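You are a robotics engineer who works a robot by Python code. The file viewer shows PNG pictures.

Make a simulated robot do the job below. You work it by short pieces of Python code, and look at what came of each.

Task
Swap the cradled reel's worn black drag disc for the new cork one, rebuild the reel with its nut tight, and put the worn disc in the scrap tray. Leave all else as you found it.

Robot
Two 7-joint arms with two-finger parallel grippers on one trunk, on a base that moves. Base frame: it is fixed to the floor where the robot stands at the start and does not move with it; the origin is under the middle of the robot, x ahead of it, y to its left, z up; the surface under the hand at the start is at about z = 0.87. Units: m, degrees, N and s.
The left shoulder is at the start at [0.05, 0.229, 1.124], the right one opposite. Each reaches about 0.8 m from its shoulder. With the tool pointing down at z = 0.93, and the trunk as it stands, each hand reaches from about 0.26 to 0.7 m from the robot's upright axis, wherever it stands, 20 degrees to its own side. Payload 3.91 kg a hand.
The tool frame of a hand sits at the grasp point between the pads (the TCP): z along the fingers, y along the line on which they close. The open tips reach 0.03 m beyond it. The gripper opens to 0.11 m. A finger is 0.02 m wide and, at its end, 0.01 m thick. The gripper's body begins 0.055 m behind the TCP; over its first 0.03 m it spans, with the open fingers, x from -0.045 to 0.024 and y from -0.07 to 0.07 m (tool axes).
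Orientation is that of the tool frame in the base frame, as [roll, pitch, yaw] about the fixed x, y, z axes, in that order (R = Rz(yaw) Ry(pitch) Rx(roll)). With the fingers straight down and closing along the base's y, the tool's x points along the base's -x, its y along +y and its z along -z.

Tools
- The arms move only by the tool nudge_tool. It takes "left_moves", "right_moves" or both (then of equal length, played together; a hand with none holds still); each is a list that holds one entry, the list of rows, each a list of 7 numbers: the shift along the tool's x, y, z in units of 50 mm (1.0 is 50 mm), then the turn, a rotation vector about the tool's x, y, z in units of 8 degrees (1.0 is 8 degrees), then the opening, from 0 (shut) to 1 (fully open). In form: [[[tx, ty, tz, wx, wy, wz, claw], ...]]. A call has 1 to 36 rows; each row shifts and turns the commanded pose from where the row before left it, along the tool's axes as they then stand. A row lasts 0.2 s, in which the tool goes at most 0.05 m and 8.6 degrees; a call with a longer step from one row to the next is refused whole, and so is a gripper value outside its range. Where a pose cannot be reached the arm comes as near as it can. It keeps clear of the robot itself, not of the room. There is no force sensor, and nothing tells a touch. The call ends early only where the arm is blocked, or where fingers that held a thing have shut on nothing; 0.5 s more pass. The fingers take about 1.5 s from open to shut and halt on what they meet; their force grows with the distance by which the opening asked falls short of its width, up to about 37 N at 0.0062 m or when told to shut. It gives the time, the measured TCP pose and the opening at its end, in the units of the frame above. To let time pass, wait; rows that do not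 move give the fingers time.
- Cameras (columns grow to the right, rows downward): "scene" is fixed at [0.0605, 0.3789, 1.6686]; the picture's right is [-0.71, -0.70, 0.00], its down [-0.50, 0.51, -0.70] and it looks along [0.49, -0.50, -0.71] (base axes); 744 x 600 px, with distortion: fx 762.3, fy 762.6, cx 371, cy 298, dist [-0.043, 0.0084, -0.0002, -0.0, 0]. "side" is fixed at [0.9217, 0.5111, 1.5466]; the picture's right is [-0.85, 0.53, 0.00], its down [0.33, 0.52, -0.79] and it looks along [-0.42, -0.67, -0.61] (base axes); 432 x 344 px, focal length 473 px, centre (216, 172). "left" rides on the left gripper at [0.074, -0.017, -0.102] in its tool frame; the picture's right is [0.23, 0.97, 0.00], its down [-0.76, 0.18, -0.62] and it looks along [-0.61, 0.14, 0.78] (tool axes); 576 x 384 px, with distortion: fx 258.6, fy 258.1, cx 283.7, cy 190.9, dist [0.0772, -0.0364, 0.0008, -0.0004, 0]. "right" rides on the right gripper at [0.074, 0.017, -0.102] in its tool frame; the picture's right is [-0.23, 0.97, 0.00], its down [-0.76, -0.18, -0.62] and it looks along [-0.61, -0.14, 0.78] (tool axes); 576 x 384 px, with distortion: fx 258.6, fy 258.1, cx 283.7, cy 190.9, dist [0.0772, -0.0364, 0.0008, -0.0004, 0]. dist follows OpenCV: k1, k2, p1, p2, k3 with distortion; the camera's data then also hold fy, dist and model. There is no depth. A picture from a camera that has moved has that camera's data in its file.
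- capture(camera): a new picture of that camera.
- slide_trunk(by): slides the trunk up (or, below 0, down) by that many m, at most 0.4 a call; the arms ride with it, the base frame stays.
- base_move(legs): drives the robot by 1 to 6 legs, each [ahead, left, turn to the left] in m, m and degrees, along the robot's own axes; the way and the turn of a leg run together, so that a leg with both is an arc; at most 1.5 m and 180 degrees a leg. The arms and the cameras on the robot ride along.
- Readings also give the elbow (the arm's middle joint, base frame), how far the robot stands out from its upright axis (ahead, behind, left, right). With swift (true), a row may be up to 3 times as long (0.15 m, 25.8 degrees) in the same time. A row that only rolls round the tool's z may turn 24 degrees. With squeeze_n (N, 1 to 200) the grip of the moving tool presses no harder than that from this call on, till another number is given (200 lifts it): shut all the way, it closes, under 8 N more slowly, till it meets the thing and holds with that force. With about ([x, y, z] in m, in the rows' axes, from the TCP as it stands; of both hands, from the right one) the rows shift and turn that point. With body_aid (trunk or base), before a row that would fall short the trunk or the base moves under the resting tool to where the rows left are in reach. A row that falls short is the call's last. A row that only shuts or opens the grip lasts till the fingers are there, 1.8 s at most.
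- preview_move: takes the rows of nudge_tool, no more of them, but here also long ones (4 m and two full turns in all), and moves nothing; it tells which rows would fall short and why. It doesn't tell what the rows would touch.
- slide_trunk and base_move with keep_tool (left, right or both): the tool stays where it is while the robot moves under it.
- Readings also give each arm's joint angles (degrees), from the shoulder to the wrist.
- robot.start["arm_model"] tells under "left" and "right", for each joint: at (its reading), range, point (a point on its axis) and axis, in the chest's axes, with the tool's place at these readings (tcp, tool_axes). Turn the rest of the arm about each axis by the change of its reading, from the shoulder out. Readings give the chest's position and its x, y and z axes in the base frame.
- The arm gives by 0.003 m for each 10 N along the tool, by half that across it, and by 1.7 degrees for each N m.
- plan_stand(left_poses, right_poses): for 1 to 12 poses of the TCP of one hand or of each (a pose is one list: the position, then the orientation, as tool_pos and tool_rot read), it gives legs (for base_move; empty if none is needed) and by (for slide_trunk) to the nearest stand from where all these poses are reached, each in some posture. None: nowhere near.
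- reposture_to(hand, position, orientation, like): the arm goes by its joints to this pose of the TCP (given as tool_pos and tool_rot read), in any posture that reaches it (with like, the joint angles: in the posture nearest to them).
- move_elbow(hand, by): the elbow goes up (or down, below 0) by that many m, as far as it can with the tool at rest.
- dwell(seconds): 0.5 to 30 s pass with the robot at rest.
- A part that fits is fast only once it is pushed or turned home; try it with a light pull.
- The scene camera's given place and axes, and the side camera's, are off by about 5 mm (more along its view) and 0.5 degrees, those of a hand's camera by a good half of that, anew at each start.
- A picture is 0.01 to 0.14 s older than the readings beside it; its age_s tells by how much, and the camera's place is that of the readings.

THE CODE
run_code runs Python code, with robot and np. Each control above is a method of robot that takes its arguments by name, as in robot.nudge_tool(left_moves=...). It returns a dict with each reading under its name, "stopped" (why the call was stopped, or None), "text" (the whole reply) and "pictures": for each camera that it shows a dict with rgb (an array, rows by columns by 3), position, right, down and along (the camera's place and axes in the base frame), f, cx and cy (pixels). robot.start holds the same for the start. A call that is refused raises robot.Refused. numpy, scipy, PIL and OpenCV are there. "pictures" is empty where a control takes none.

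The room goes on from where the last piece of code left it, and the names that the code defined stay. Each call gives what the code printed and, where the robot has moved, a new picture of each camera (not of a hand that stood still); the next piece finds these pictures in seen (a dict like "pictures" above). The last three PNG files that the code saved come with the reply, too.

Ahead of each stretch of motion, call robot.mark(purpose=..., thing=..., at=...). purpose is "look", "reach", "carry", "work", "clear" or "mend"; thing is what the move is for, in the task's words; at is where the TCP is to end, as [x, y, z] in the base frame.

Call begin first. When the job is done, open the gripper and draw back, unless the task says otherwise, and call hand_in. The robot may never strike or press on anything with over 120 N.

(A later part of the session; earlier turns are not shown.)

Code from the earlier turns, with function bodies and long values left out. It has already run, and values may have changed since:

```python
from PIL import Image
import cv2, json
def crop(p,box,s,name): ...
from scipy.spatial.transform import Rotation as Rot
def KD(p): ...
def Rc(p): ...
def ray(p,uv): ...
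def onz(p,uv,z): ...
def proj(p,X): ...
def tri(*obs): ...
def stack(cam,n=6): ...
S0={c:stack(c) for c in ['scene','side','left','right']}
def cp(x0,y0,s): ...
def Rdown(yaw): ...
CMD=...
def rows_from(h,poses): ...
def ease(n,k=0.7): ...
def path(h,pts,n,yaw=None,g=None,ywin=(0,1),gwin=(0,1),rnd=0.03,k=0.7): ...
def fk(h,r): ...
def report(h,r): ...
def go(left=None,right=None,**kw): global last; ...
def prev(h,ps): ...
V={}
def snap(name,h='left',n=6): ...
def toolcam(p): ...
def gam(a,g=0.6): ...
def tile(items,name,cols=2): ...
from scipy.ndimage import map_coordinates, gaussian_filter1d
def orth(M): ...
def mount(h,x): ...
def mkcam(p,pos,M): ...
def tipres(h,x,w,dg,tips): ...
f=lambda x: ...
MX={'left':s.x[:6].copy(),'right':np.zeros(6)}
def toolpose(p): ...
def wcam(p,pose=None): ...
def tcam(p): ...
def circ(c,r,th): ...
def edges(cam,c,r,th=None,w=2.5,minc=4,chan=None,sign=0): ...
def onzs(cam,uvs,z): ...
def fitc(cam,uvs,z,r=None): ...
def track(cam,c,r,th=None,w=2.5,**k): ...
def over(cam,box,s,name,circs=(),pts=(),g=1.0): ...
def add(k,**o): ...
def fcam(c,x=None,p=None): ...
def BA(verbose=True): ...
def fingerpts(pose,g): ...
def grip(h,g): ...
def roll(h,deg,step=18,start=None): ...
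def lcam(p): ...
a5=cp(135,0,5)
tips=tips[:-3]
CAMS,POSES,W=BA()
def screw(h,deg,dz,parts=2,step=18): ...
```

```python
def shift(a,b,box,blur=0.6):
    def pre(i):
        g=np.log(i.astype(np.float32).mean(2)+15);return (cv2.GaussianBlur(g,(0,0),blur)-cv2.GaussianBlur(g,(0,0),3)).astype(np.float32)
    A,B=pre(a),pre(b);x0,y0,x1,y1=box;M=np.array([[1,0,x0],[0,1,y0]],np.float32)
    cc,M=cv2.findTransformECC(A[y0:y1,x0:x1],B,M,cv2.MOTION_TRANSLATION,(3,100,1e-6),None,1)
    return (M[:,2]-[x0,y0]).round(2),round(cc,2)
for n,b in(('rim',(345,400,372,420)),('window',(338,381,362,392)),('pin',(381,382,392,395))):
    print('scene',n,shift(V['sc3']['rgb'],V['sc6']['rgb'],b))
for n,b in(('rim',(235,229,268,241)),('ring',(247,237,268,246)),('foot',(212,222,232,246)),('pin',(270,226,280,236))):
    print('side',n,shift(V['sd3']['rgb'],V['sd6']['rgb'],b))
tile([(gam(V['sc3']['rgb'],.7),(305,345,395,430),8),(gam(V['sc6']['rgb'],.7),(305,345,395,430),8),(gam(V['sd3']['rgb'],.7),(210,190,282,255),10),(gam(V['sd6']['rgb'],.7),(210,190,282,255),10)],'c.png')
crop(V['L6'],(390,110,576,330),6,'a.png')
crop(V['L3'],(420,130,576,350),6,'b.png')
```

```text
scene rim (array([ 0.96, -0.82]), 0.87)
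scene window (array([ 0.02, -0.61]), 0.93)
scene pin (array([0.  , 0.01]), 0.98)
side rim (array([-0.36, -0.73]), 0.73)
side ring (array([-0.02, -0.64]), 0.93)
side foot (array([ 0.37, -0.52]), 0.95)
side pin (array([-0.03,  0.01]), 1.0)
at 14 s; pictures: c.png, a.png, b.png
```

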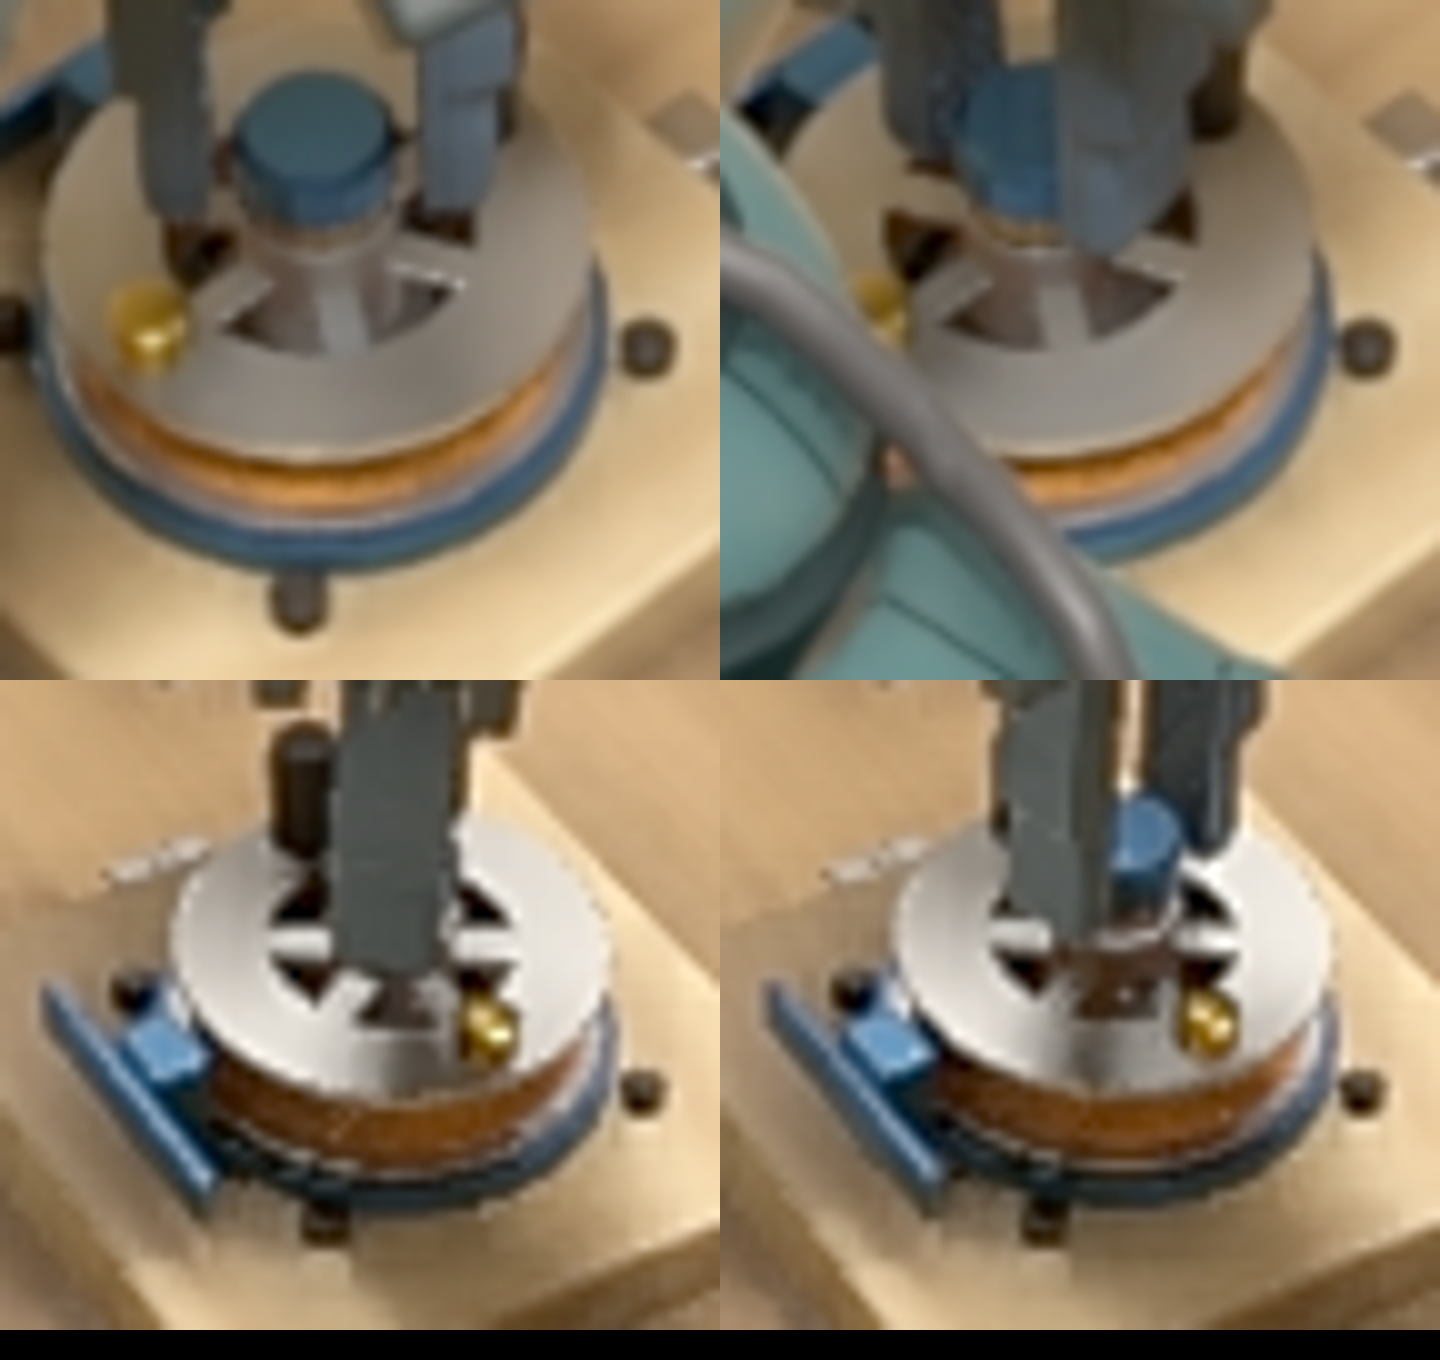

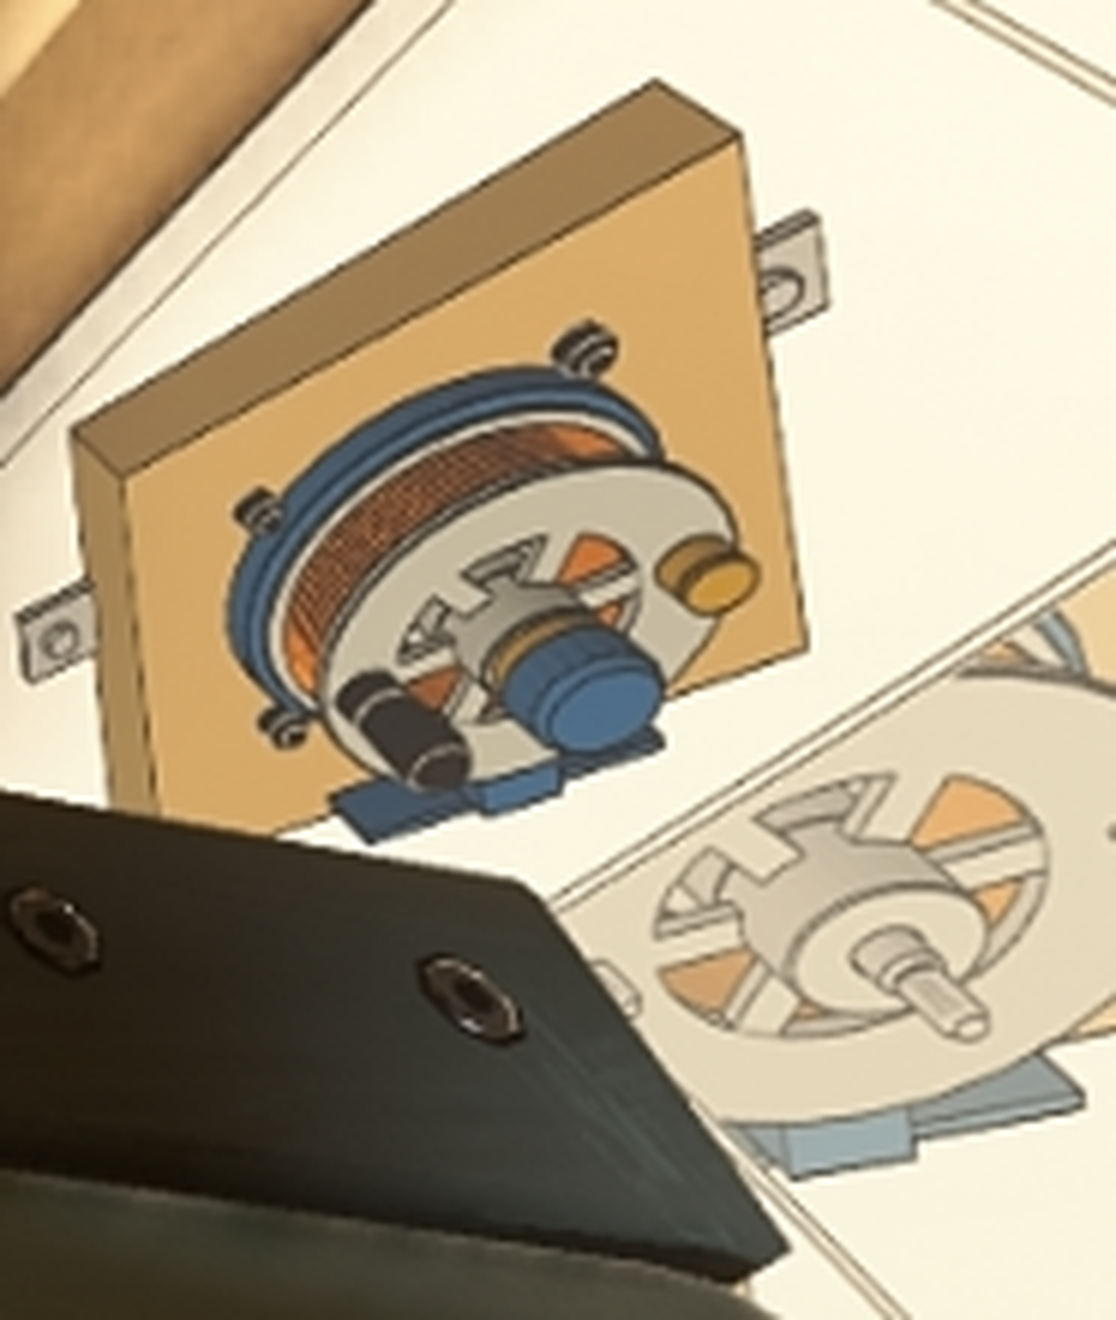

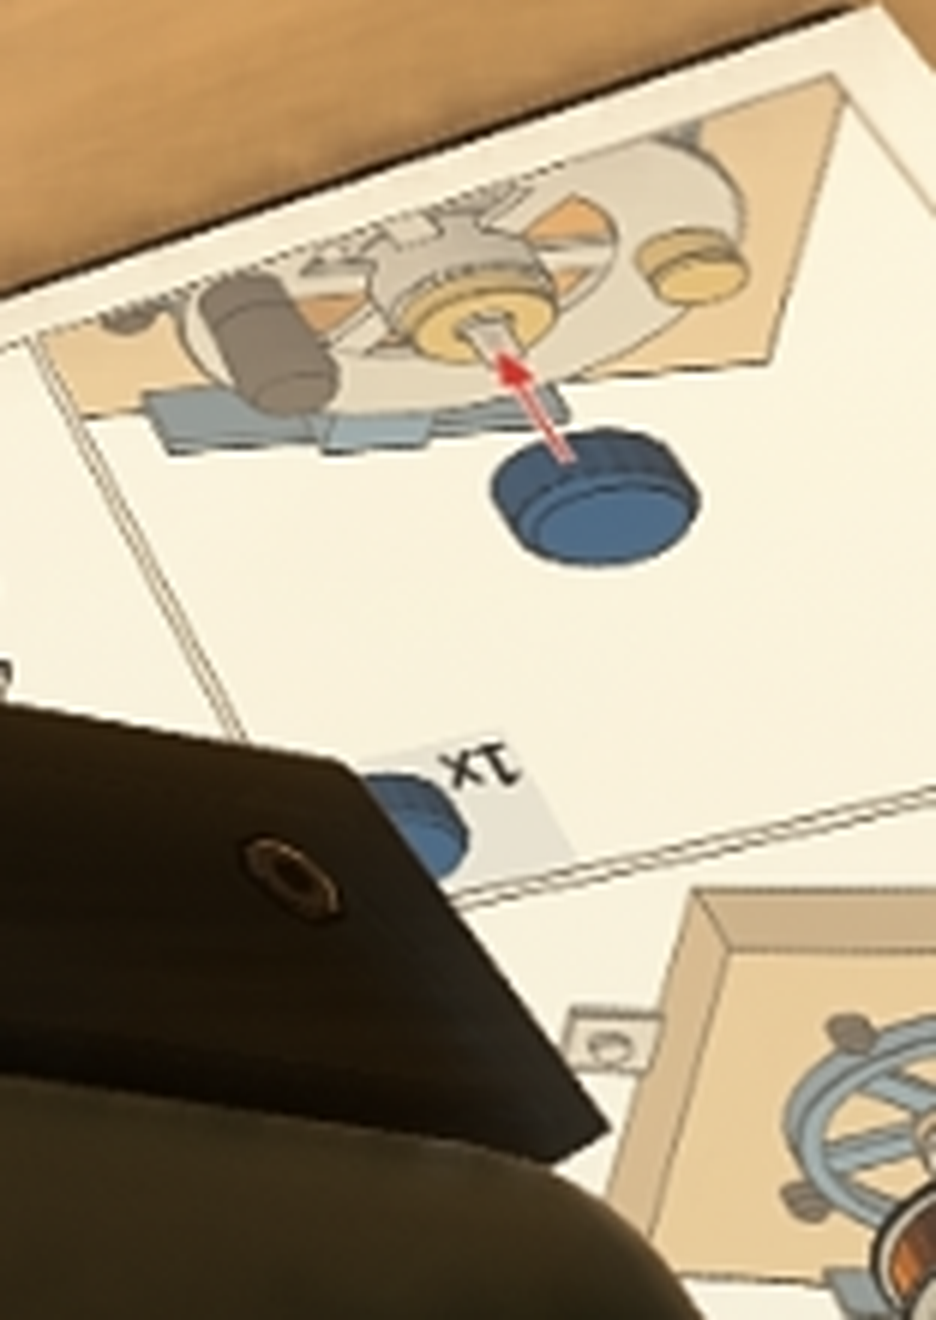

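```python
c=CMD['left'];P0=c['p']+[0,0,-.0012]
ps=[(P0,c['R'],0),(P0,c['R'],0.0274),(P0,c['R'],0.0274)]
s_=(np.array([0.5058,-0.0204,0.9688]),Rot.from_euler('z',-8,degrees=True)*c['R'],0.0274)
ps+=[s_]+roll('left',-317,23,start=s_)
r=go(left=ps);p=snap('L7')
def inhand(k,z=-.021,r=.0109,c0=(0.0005,0),**kw):
    c=tcam(V[k]);c=mkcam(c,Rdown(180).apply(c['position']),Rdown(180).as_matrix()@Rc(c))
    b=track(c,np.array([*c0,z]),r,**{'w':1.5,'minc':2,**kw});return (b[0]*1e3).round(2),round(b[1]*1e3,2),round(b[2]*1e3,2)
def reelshift(ref_sc=None,ref_sd=None):
    a=stack('scene');b=stack('side');V['sc']=a;V['sd']=b
    for n,ref,im,bx in(('scene window',V['sc3'],a,(338,381,362,392)),('side ring',V['sd3'],b,(247,237,268,246)),('side foot',V['sd3'],b,(212,222,232,246))):
        try: print('  ',n,shift(ref['rgb'],im['rgb'],bx))
        except Exception as e: print('  ',n,'no match')
print(inhand('L7'),inhand('L7',-.048,.0425));reelshift()
crop(p,(195,40,365,225),6,'a.png')
```

```text
left t 18.2 stop None cmd [ 0.5058 -0.0204  0.9688] yaw 135.0 | meas-cmd mm [1.4 1.9 1.3] fk-cmd [0.4 0.5 1.2] rot err [-0.28 -0.    0.3 ] gap 0.0274 q [98.4, 28.2, -95.0, 90.8, -82.6, 88.6, -162.2] chest [0.018, -0.1187, 1.1236]
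(array([ -0.91,  -0.76, -21.  ]), np.float64(10.8), np.float64(0.07)) (array([ -0.57,  -0.93, -48.  ]), np.float64(42.06), np.float64(0.17))
   scene window (array([-0.54,  0.32]), 0.85)
   side ring (array([-0.25, -0.18]), 0.93)
   side foot (array([0.15, 0.02]), 0.97)
at 18 s; pictures: scene, left, side, a.png
```

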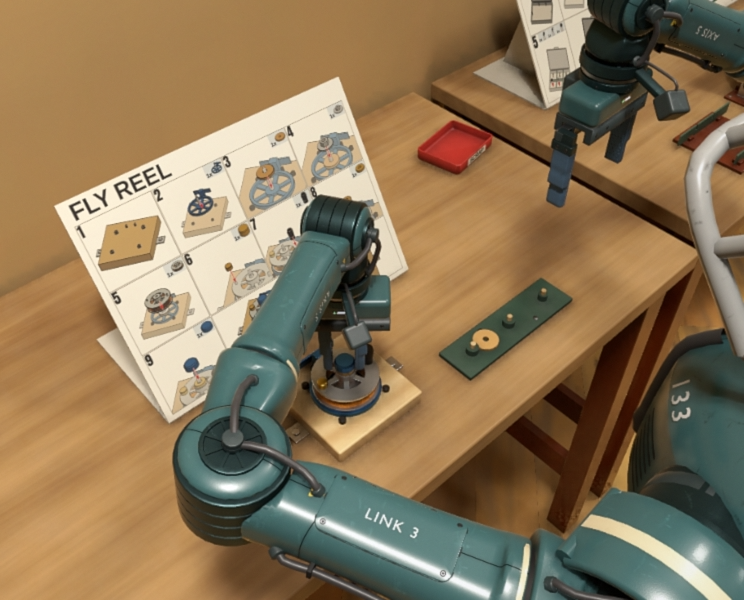

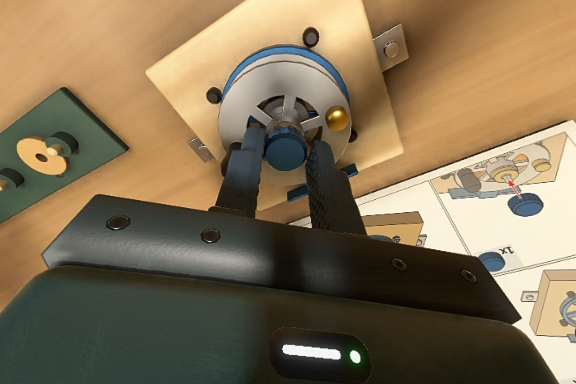

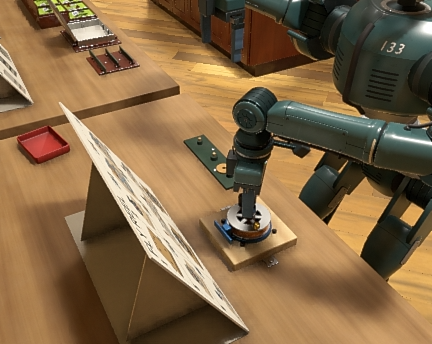

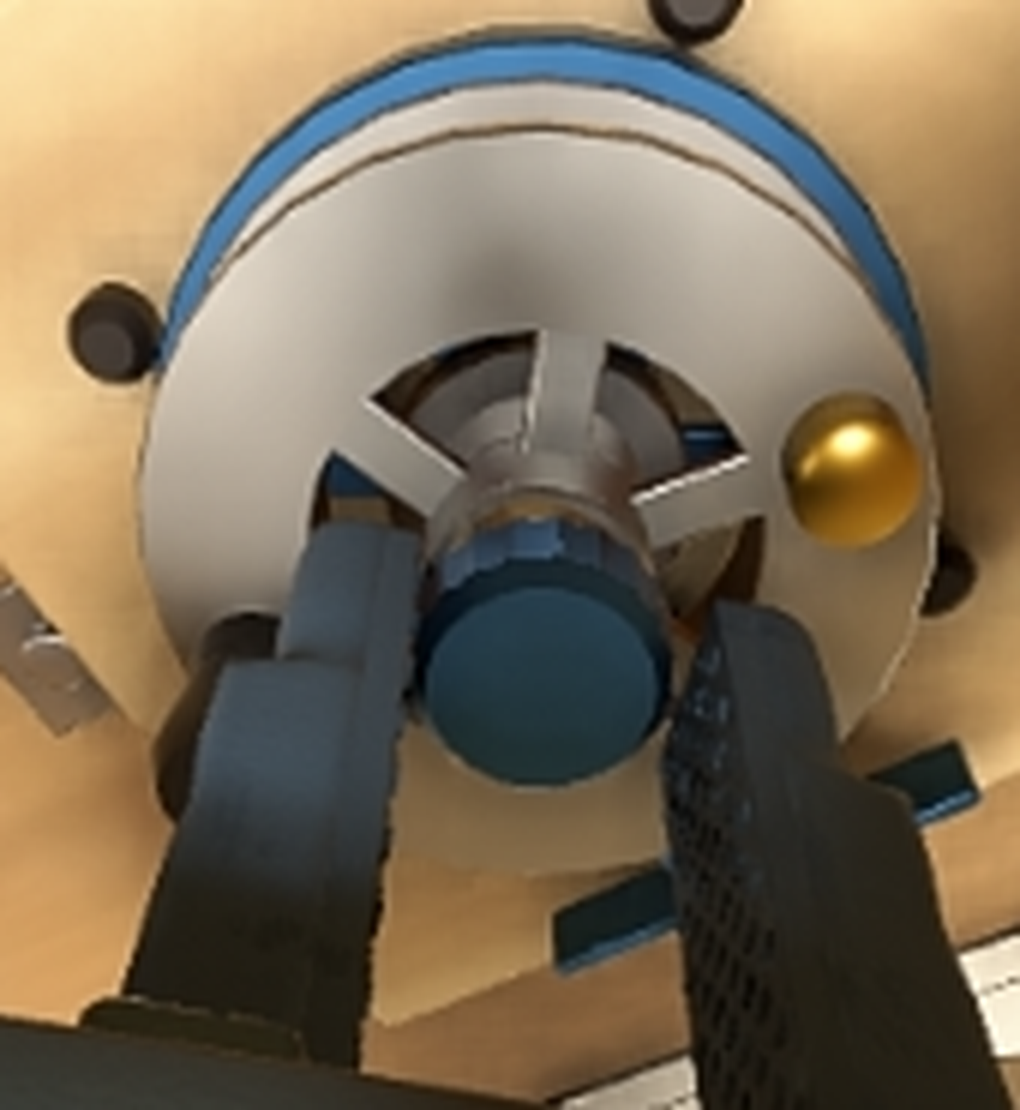

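```python
r=go(left=grip('left',0)+[(q,Q,0) for q,Q,g in screw('left',325,0.0026,3,20)]);p=snap('L8')
print(inhand('L8'),inhand('L8',-.048,.0425));reelshift()
tile([(V['L6']['rgb'],(195,25,395,225),3.5),(V['L8']['rgb'],(195,25,395,225),3.5),(gam(V['sc']['rgb'],.7),(305,345,395,430),7.7),(gam(V['sd']['rgb'],.7),(210,190,280,255),10)],'c.png')
```

```text
left t 23.4 stop None cmd [ 0.5058 -0.0204  0.9714] yaw 460.0 | meas-cmd mm [ 1.   0.3 -0.1] fk-cmd [0.8 1.2 0.8] rot err [-0.13  0.18  0.2 ] gap 0.0244 q [114.4, 23.9, -117.4, 90.8, -66.9, 74.0, 158.6] chest [0.0196, -0.1179, 1.1258]
(array([ -1.  ,  -0.05, -21.  ]), np.float64(10.9), np.float64(0.09)) (array([ -0.55,  -0.19, -48.  ]), np.float64(41.89), np.float64(0.14))
   scene window (array([-0.78, -0.2 ]), 0.88)
   side ring (array([-0.45, -0.38]), 0.91)
   side foot (array([ 0.31, -0.11]), 0.95)
at 23 s; pictures: scene, left, side, c.png
```

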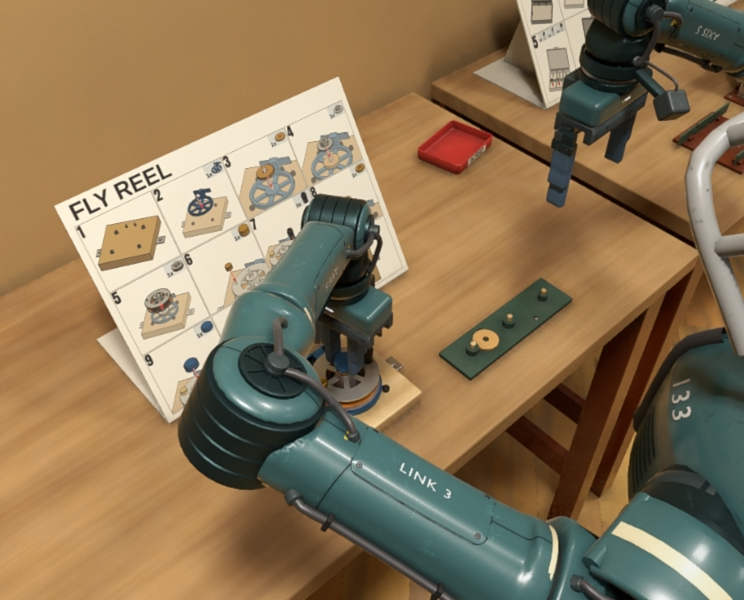

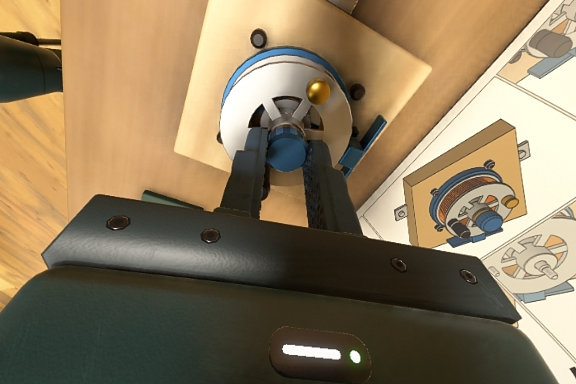

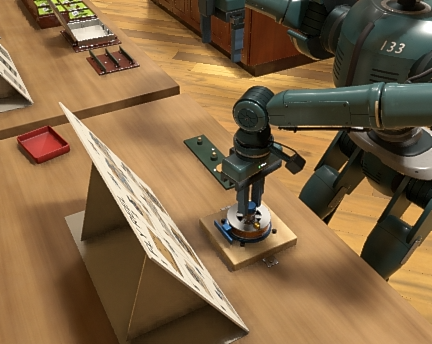

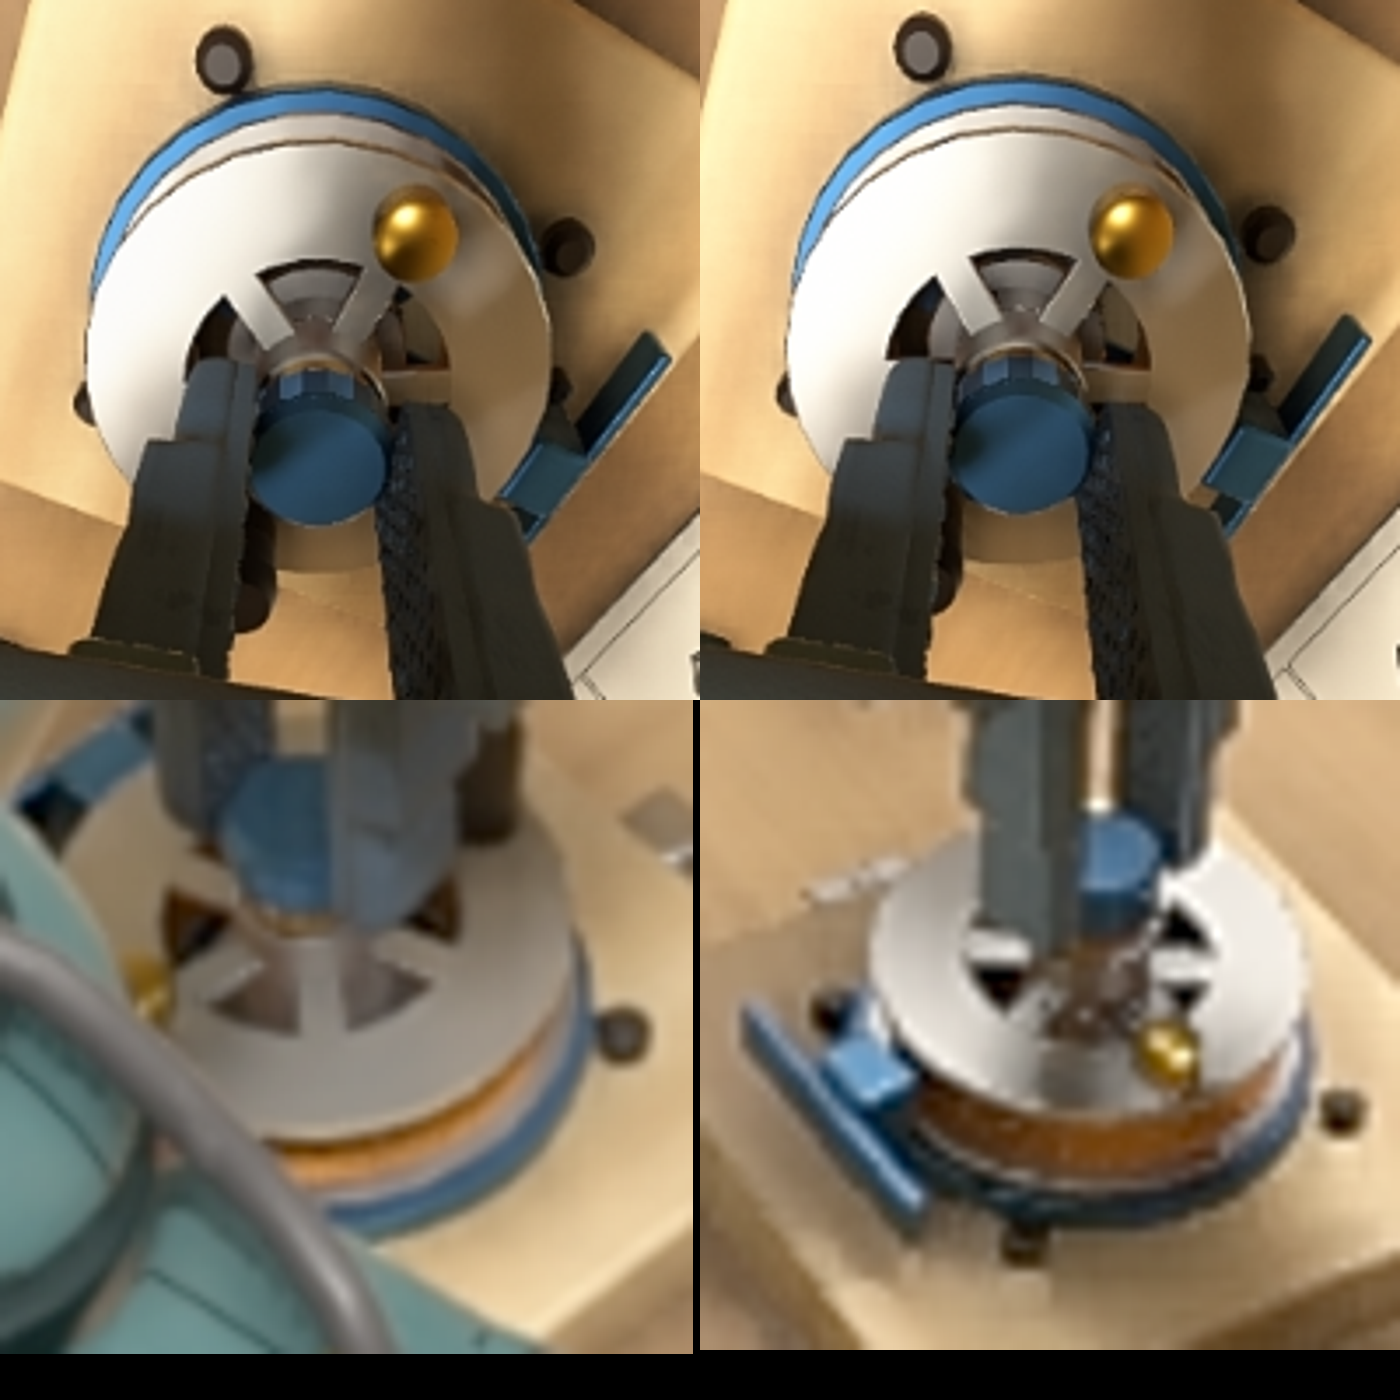

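```python
V['sc8'],V['sd8']=V['sc'],V['sd']
tile([(gam(V[k]['rgb']),(258,112,316,180),8) for k in('L3','L4','L5','L6','L7','L8')],'a.png',3)
tile([(gam(V[k]['rgb'],.7),(328,346,364,396),13) for k in('sc3','sc6','sc8')]+[(gam(im['rgb'],.7),(238,196,262,229),19.5) for im in(S0['side'],V['sd6'],V['sd8'])],'b.png',3)
for k in('sc3','sc6','sc8'):
    im=V[k]['rgb'].astype(float);b=(im[...,2]-im[...,0])/im.sum(2);print(k,(b[350:380,343:346].mean(1)*100).round().astype(int))
```

```text
code23:6: RuntimeWarning: invalid value encountered in divide
  im=V[k]['rgb'].astype(float);b=(im[...,2]-im[...,0])/im.sum(2);print(k,(b[350:380,343:346].mean(1)*100).round().astype(int))
sc3 [-19 -18 -15 -10   0  11  16  17  17  17  18  19  19  20  20  20  21  25
  27  26  24  23  16  -1 -16 -20 -12  -7  -8  -9]
sc6 [-19 -15  -8   5  18  21  22  22  23  24  23  23  23  24  24  27  26  28
  28  27  25  18   1 -16 -23 -20  -8  -8 -11 -11]
sc8 [-16 -11  -2  15  22  23  23  24  25  25  24  24  24  25  26  27  27  29
  29  26  24  18   1 -17 -23 -20  -8  -7  -8  -7]
at 23 s; pictures: a.png, b.png
```

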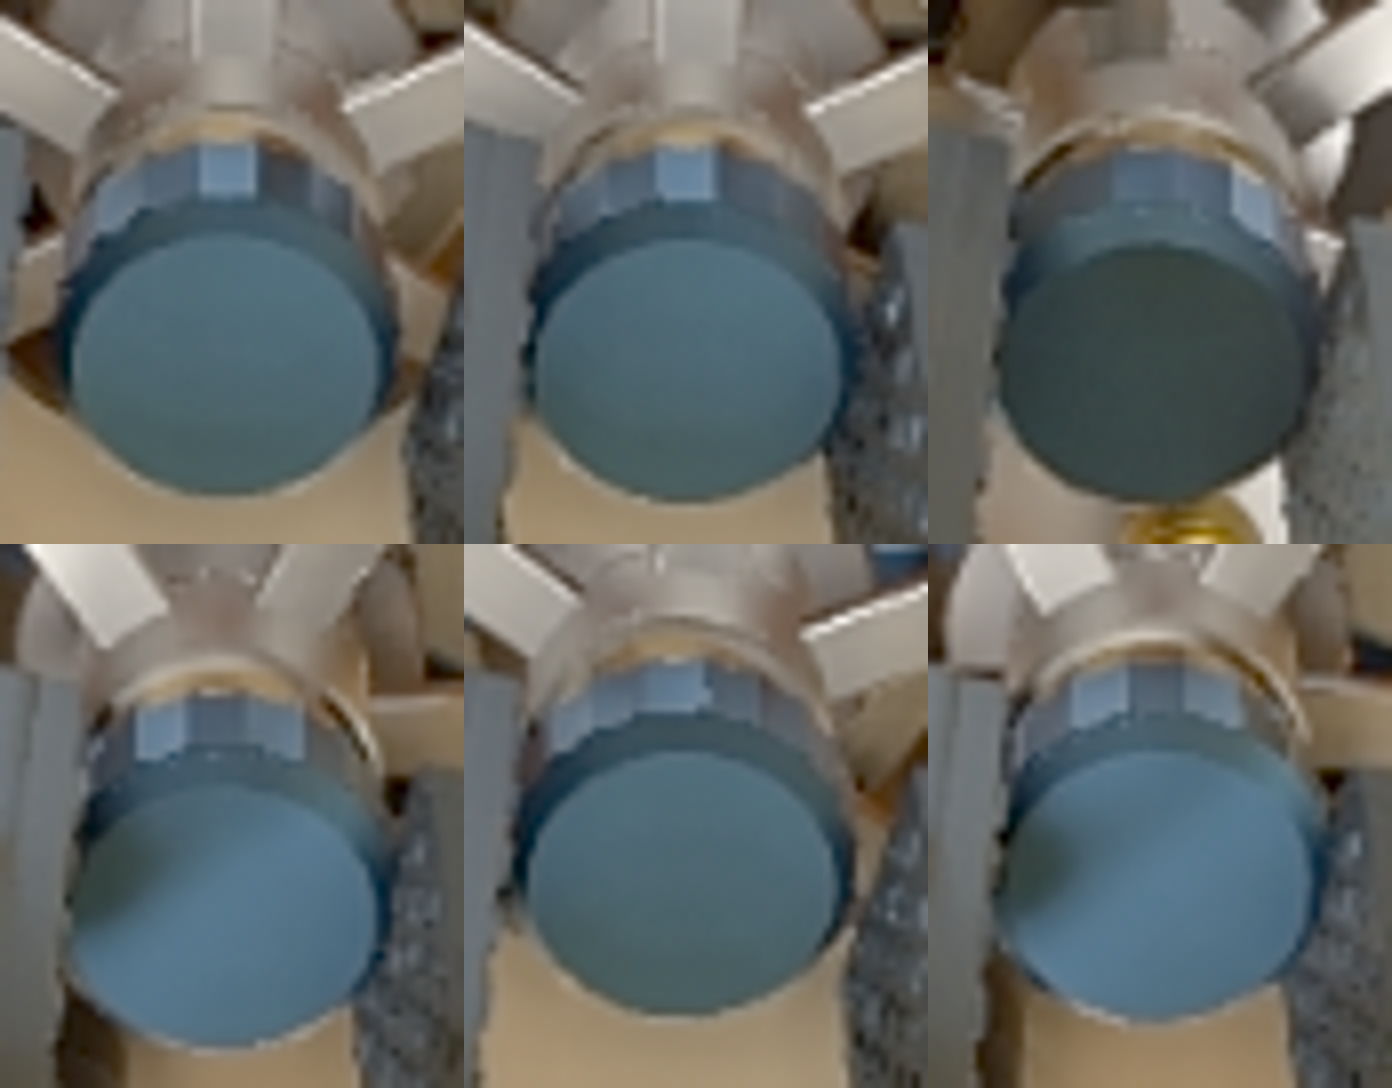

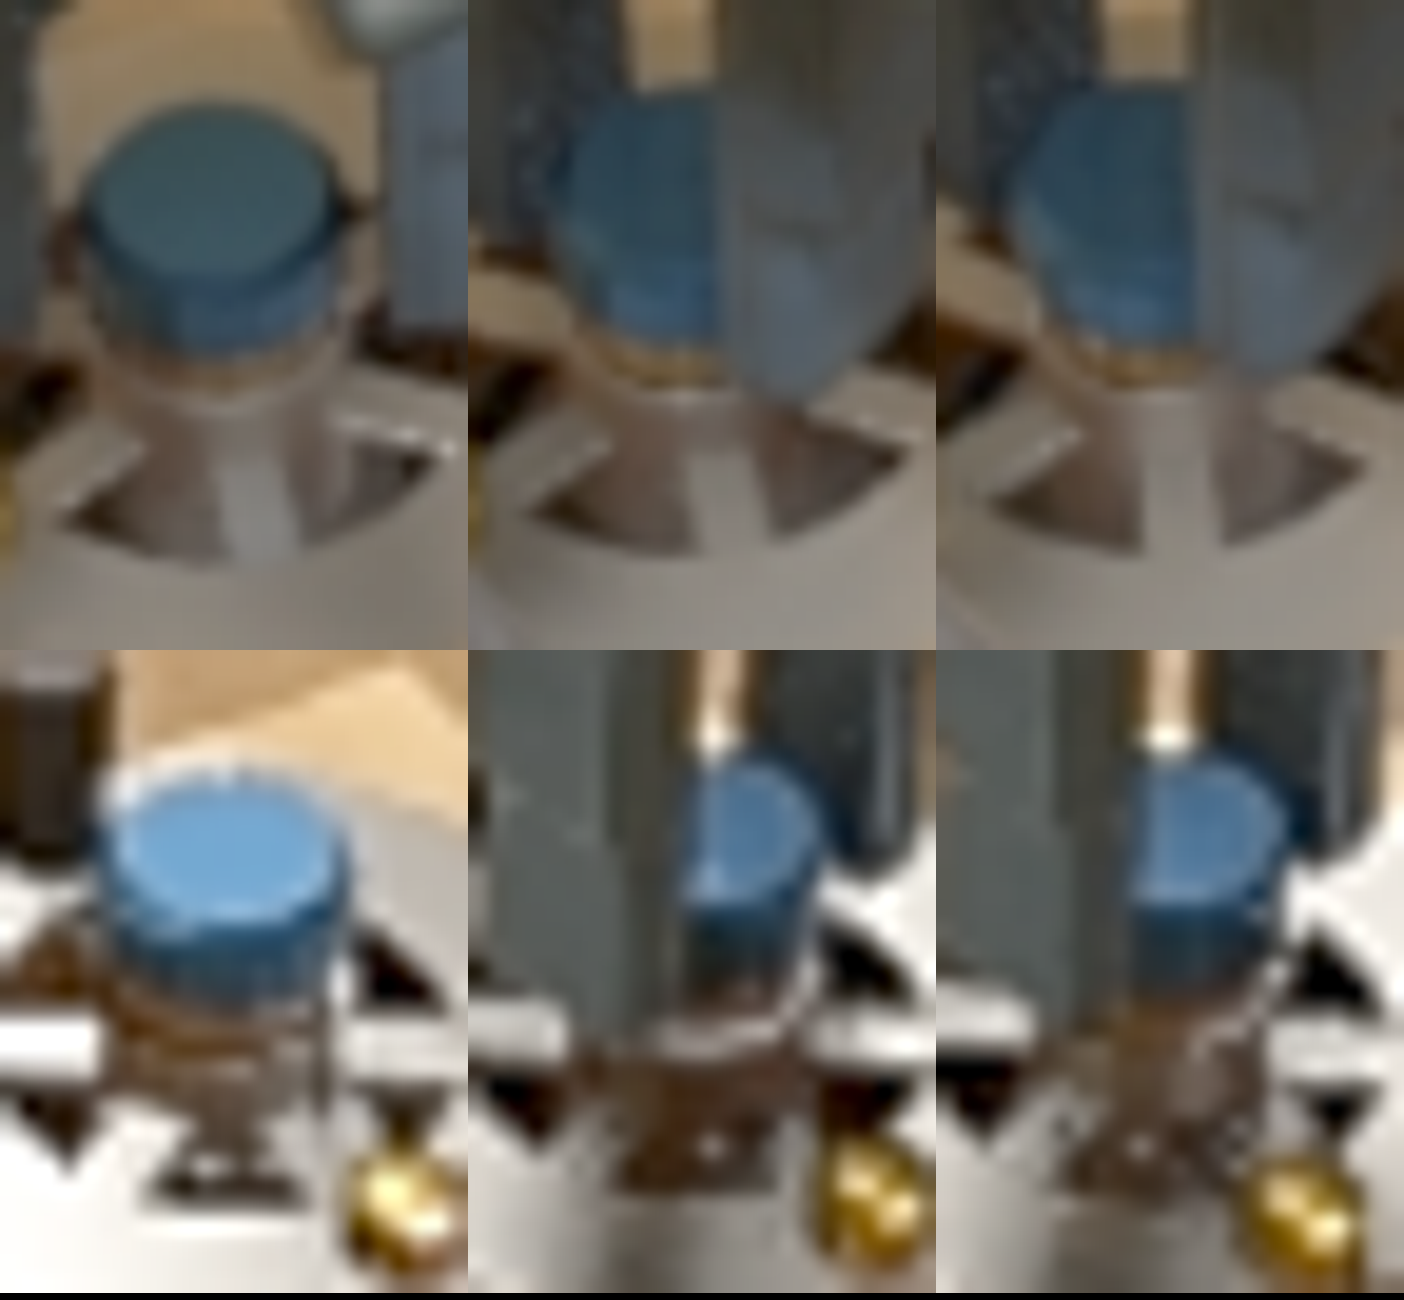

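```python
def hcam(k):
    c=tcam(V[k]);return mkcam(c,Rdown(180).apply(c['position']),Rdown(180).as_matrix()@Rc(c))
def unroll(k,z0):
    c=hcam(k);b=track(c,np.array([0.0005,0,z0]),.0109,w=2,minc=2);th=np.radians(194+np.linspace(-55,55,220));o=[]
    for dz in np.arange(0,0.036,0.00004):
        uv=proj(c,circ(b[0]-[0,0,dz-.005],.012,th));o.append(np.stack([map_coordinates(c['rgb'][...,j].astype(float),[uv[:,1],uv[:,0]],order=1) for j in range(3)],1))
    print(k,b[0]*1e3,b[1]*1e3);return gam(np.array(o))
U=np.concatenate([unroll(k,z) for k,z in(('L3',-.021),('L4',-.021),('L5',-.021),('L6',-.021),('L7',-.023),('L8',-.023))],1).copy()
U[::125,::4]=[255,0,0];Image.fromarray(U).save('a.png')
for k in('L3','L4','L5','L6','L7','L8'):
    print(k,'window',inhand(k,-.048,.0248,minc=6),'ring',inhand(k,-.071,.047,w=3,th=np.arange(120,270,3),chan=(1,0,-1)))
```

```text
L3 [  0.9873   0.1959 -21.    ] 10.85060370097101
L4 [  1.4633   0.2044 -21.    ] 10.914272592002382
L5 [  1.6904   0.202  -21.    ] 10.919240282300168
L6 [  1.5748   0.1407 -21.    ] 10.911360232613273
L7 [  0.2364  -0.4952 -23.    ] 10.966383621686486
L8 [  0.1339   0.2652 -23.    ] 11.05060479733356
L3 window (array([  1.33,   0.26, -48.  ]), np.float64(24.72), np.float64(0.07)) ring (array([  1.64,   0.37, -71.  ]), np.float64(45.88), np.float64(0.06))
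L4 window (array([  1.82,   0.25, -48.  ]), np.float64(24.89), np.float64(0.09)) ring (array([  1.99,   0.31, -71.  ]), np.float64(46.09), np.float64(0.06))
L5 window (array([  1.69,   0.06, -48.  ]), np.float64(24.77), np.float64(0.12)) ring (array([  2. ,   0.1, -71. ]), np.float64(46.31), np.float64(0.07))
L6 window (array([  1.27,   0.21, -48.  ]), np.float64(24.66), np.float64(0.07)) ring (array([  2.1 ,   0.39, -71.  ]), np.float64(46.2), np.float64(0.07))
L7 window (array([ -0.3 ,  -0.94, -48.  ]), np.float64(24.91), np.float64(0.09)) ring (array([ -0.56,  -0.64, -71.  ]), np.float64(45.55), np.float64(0.06))
L8 window (array([ -0.69,  -0.24, -48.  ]), np.float64(24.47), np.float64(0.08)) ring (array([  0.05,  -0.06, -71.  ]), np.float64(45.52), np.float64(0.06))
at 23 s; pictures: a.png
```

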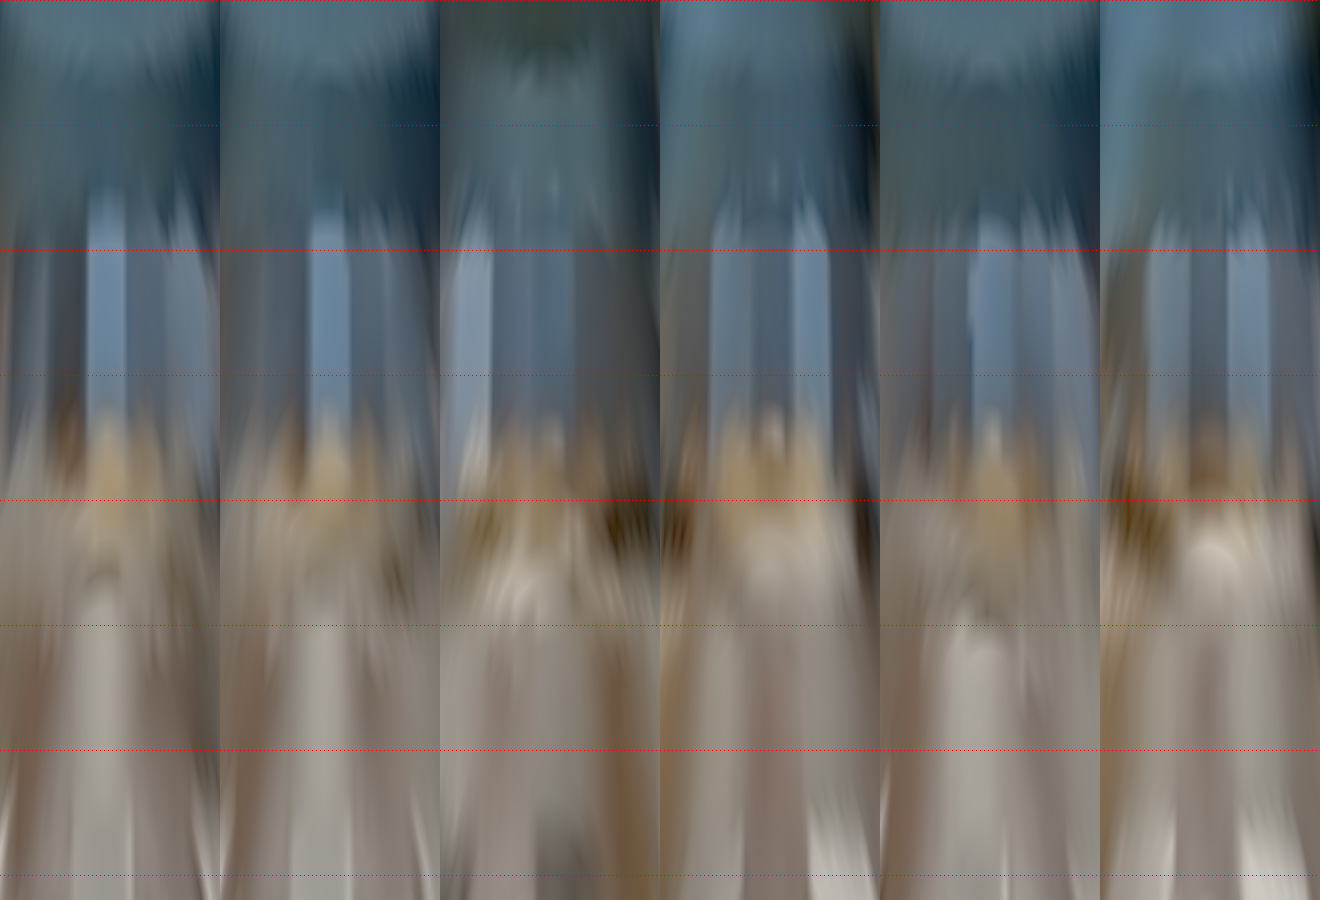

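```python
r=go(left=path('left',[CMD['left']['p']+[0,0,.003]],2));p=snap('L9')
def stackinfo(k): print(k,'nut',inhand(k)[:2],'spool',inhand(k,-.048,.0425,w=2.5)[:2],'ring',inhand(k,-.071,.046,w=3,th=np.arange(120,270,3),chan=(1,0,-1))[:2])
stackinfo('L8');stackinfo('L9');reelshift();V['sc9'],V['sd9']=V['sc'],V['sd']
tile([(V['L8']['rgb'],(195,25,395,225),3.5),(V['L9']['rgb'],(195,25,395,225),3.5),(gam(V['sc']['rgb'],.7),(305,345,395,430),7.7),(gam(V['sd']['rgb'],.7),(210,190,280,255),10)],'c.png')
```

```text
left t 24.1 stop None cmd [ 0.5058 -0.0204  0.9744] yaw 460.0 | meas-cmd mm [ 0.2  0.  -0.5] fk-cmd [1.2 1.1 0.4] rot err [-0.15  0.28 -0.1 ] gap 0.0244 q [114.6, 23.9, -117.2, 90.7, -66.8, 74.3, 158.3] chest [0.0197, -0.1178, 1.1257]
L8 nut (array([ -1.  ,  -0.05, -21.  ]), np.float64(10.9)) spool (array([ -0.55,  -0.2 , -48.  ]), np.float64(41.89)) ring (array([  0.06,  -0.07, -71.  ]), np.float64(45.53))
L9 nut (array([ -1.  ,  -0.03, -21.  ]), np.float64(10.89)) spool (array([ -0.56,  -0.18, -48.  ]), np.float64(41.9)) ring (array([  0.03,  -0.08, -71.  ]), np.float64(45.5))
   scene window (array([-0.96, -1.15]), 0.88)
   side ring no match
   side foot (array([ 0.36, -0.83]), 0.93)
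at 24 s; pictures: scene, side, c.png
```

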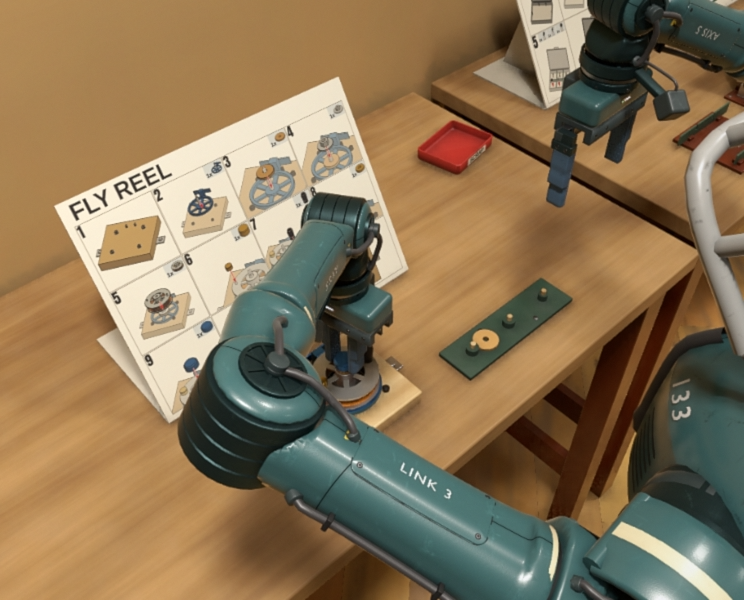

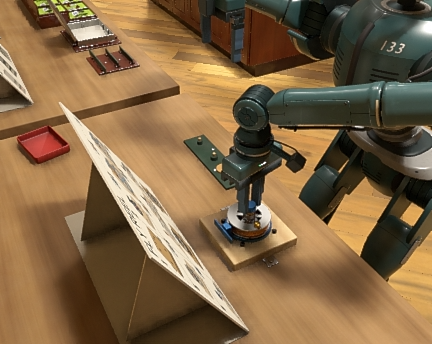

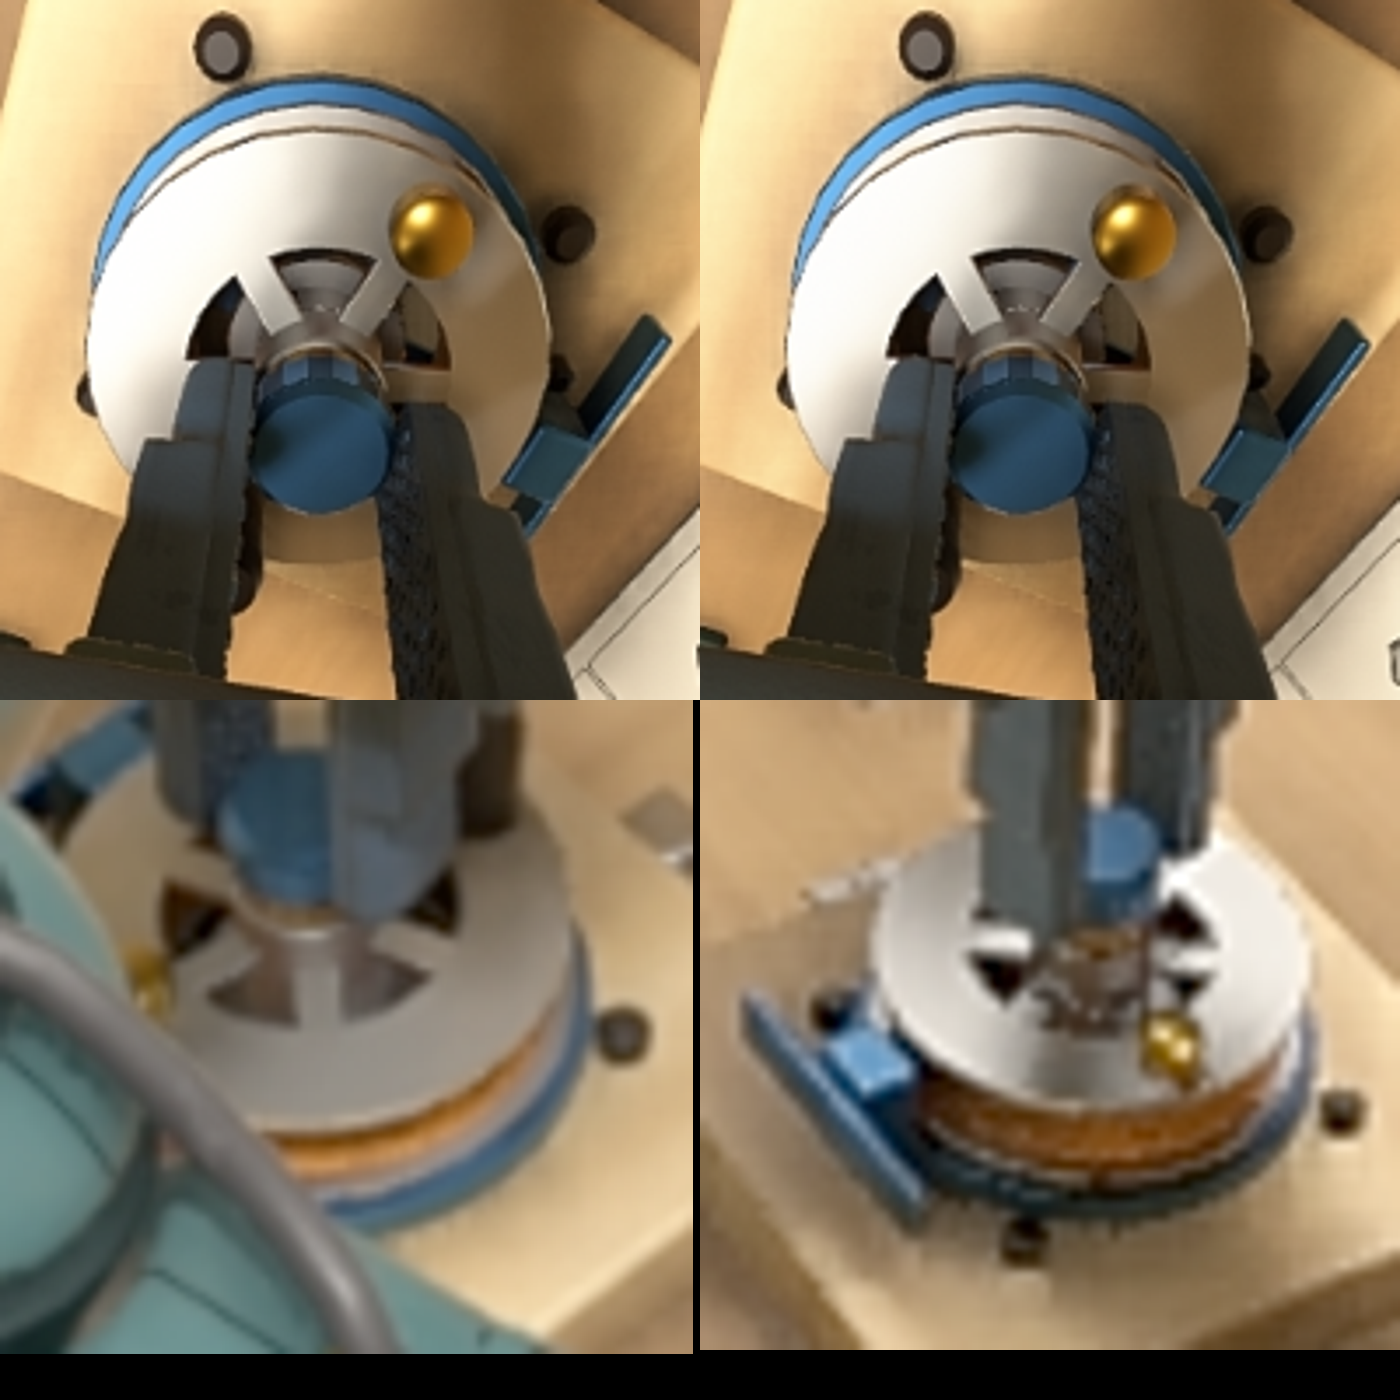

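```python
r=go(left=path('left',[CMD['left']['p']+[0,0,-.0045]],2,yaw=468));p=snap('L10')
stackinfo('L10');reelshift();V['sc10'],V['sd10']=V['sc'],V['sd']
tile([(gam(V[k]['rgb']),(258,112,316,180),8) for k in('L8','L9','L10')]+[(V[k]['rgb'],(205,30,395,220),2.44) for k in('L8','L9','L10')],'a.png',3)
```

```text
left t 24.9 stop None cmd [ 0.5058 -0.0204  0.9699] yaw 468.0 | meas-cmd mm [0.3 1.  1. ] fk-cmd [1.4 0.3 1.8] rot err [-0.1  -0.03  0.3 ] gap 0.0243 q [114.9, 23.5, -118.2, 90.8, -66.5, 73.3, 166.6] chest [0.0197, -0.1179, 1.1258]
L10 nut (array([ -0.95,  -0.04, -21.  ]), np.float64(10.83)) spool (array([ -0.81,  -0.21, -48.  ]), np.float64(41.86)) ring (array([ -0.38,   0.18, -71.  ]), np.float64(45.65))
   scene window (array([-1.48,  0.08]), 0.86)
   side ring (array([-0.01, -0.38]), 0.9)
   side foot (array([-0.08,  0.06]), 0.97)
at 25 s; pictures: scene, left, side, a.png
```

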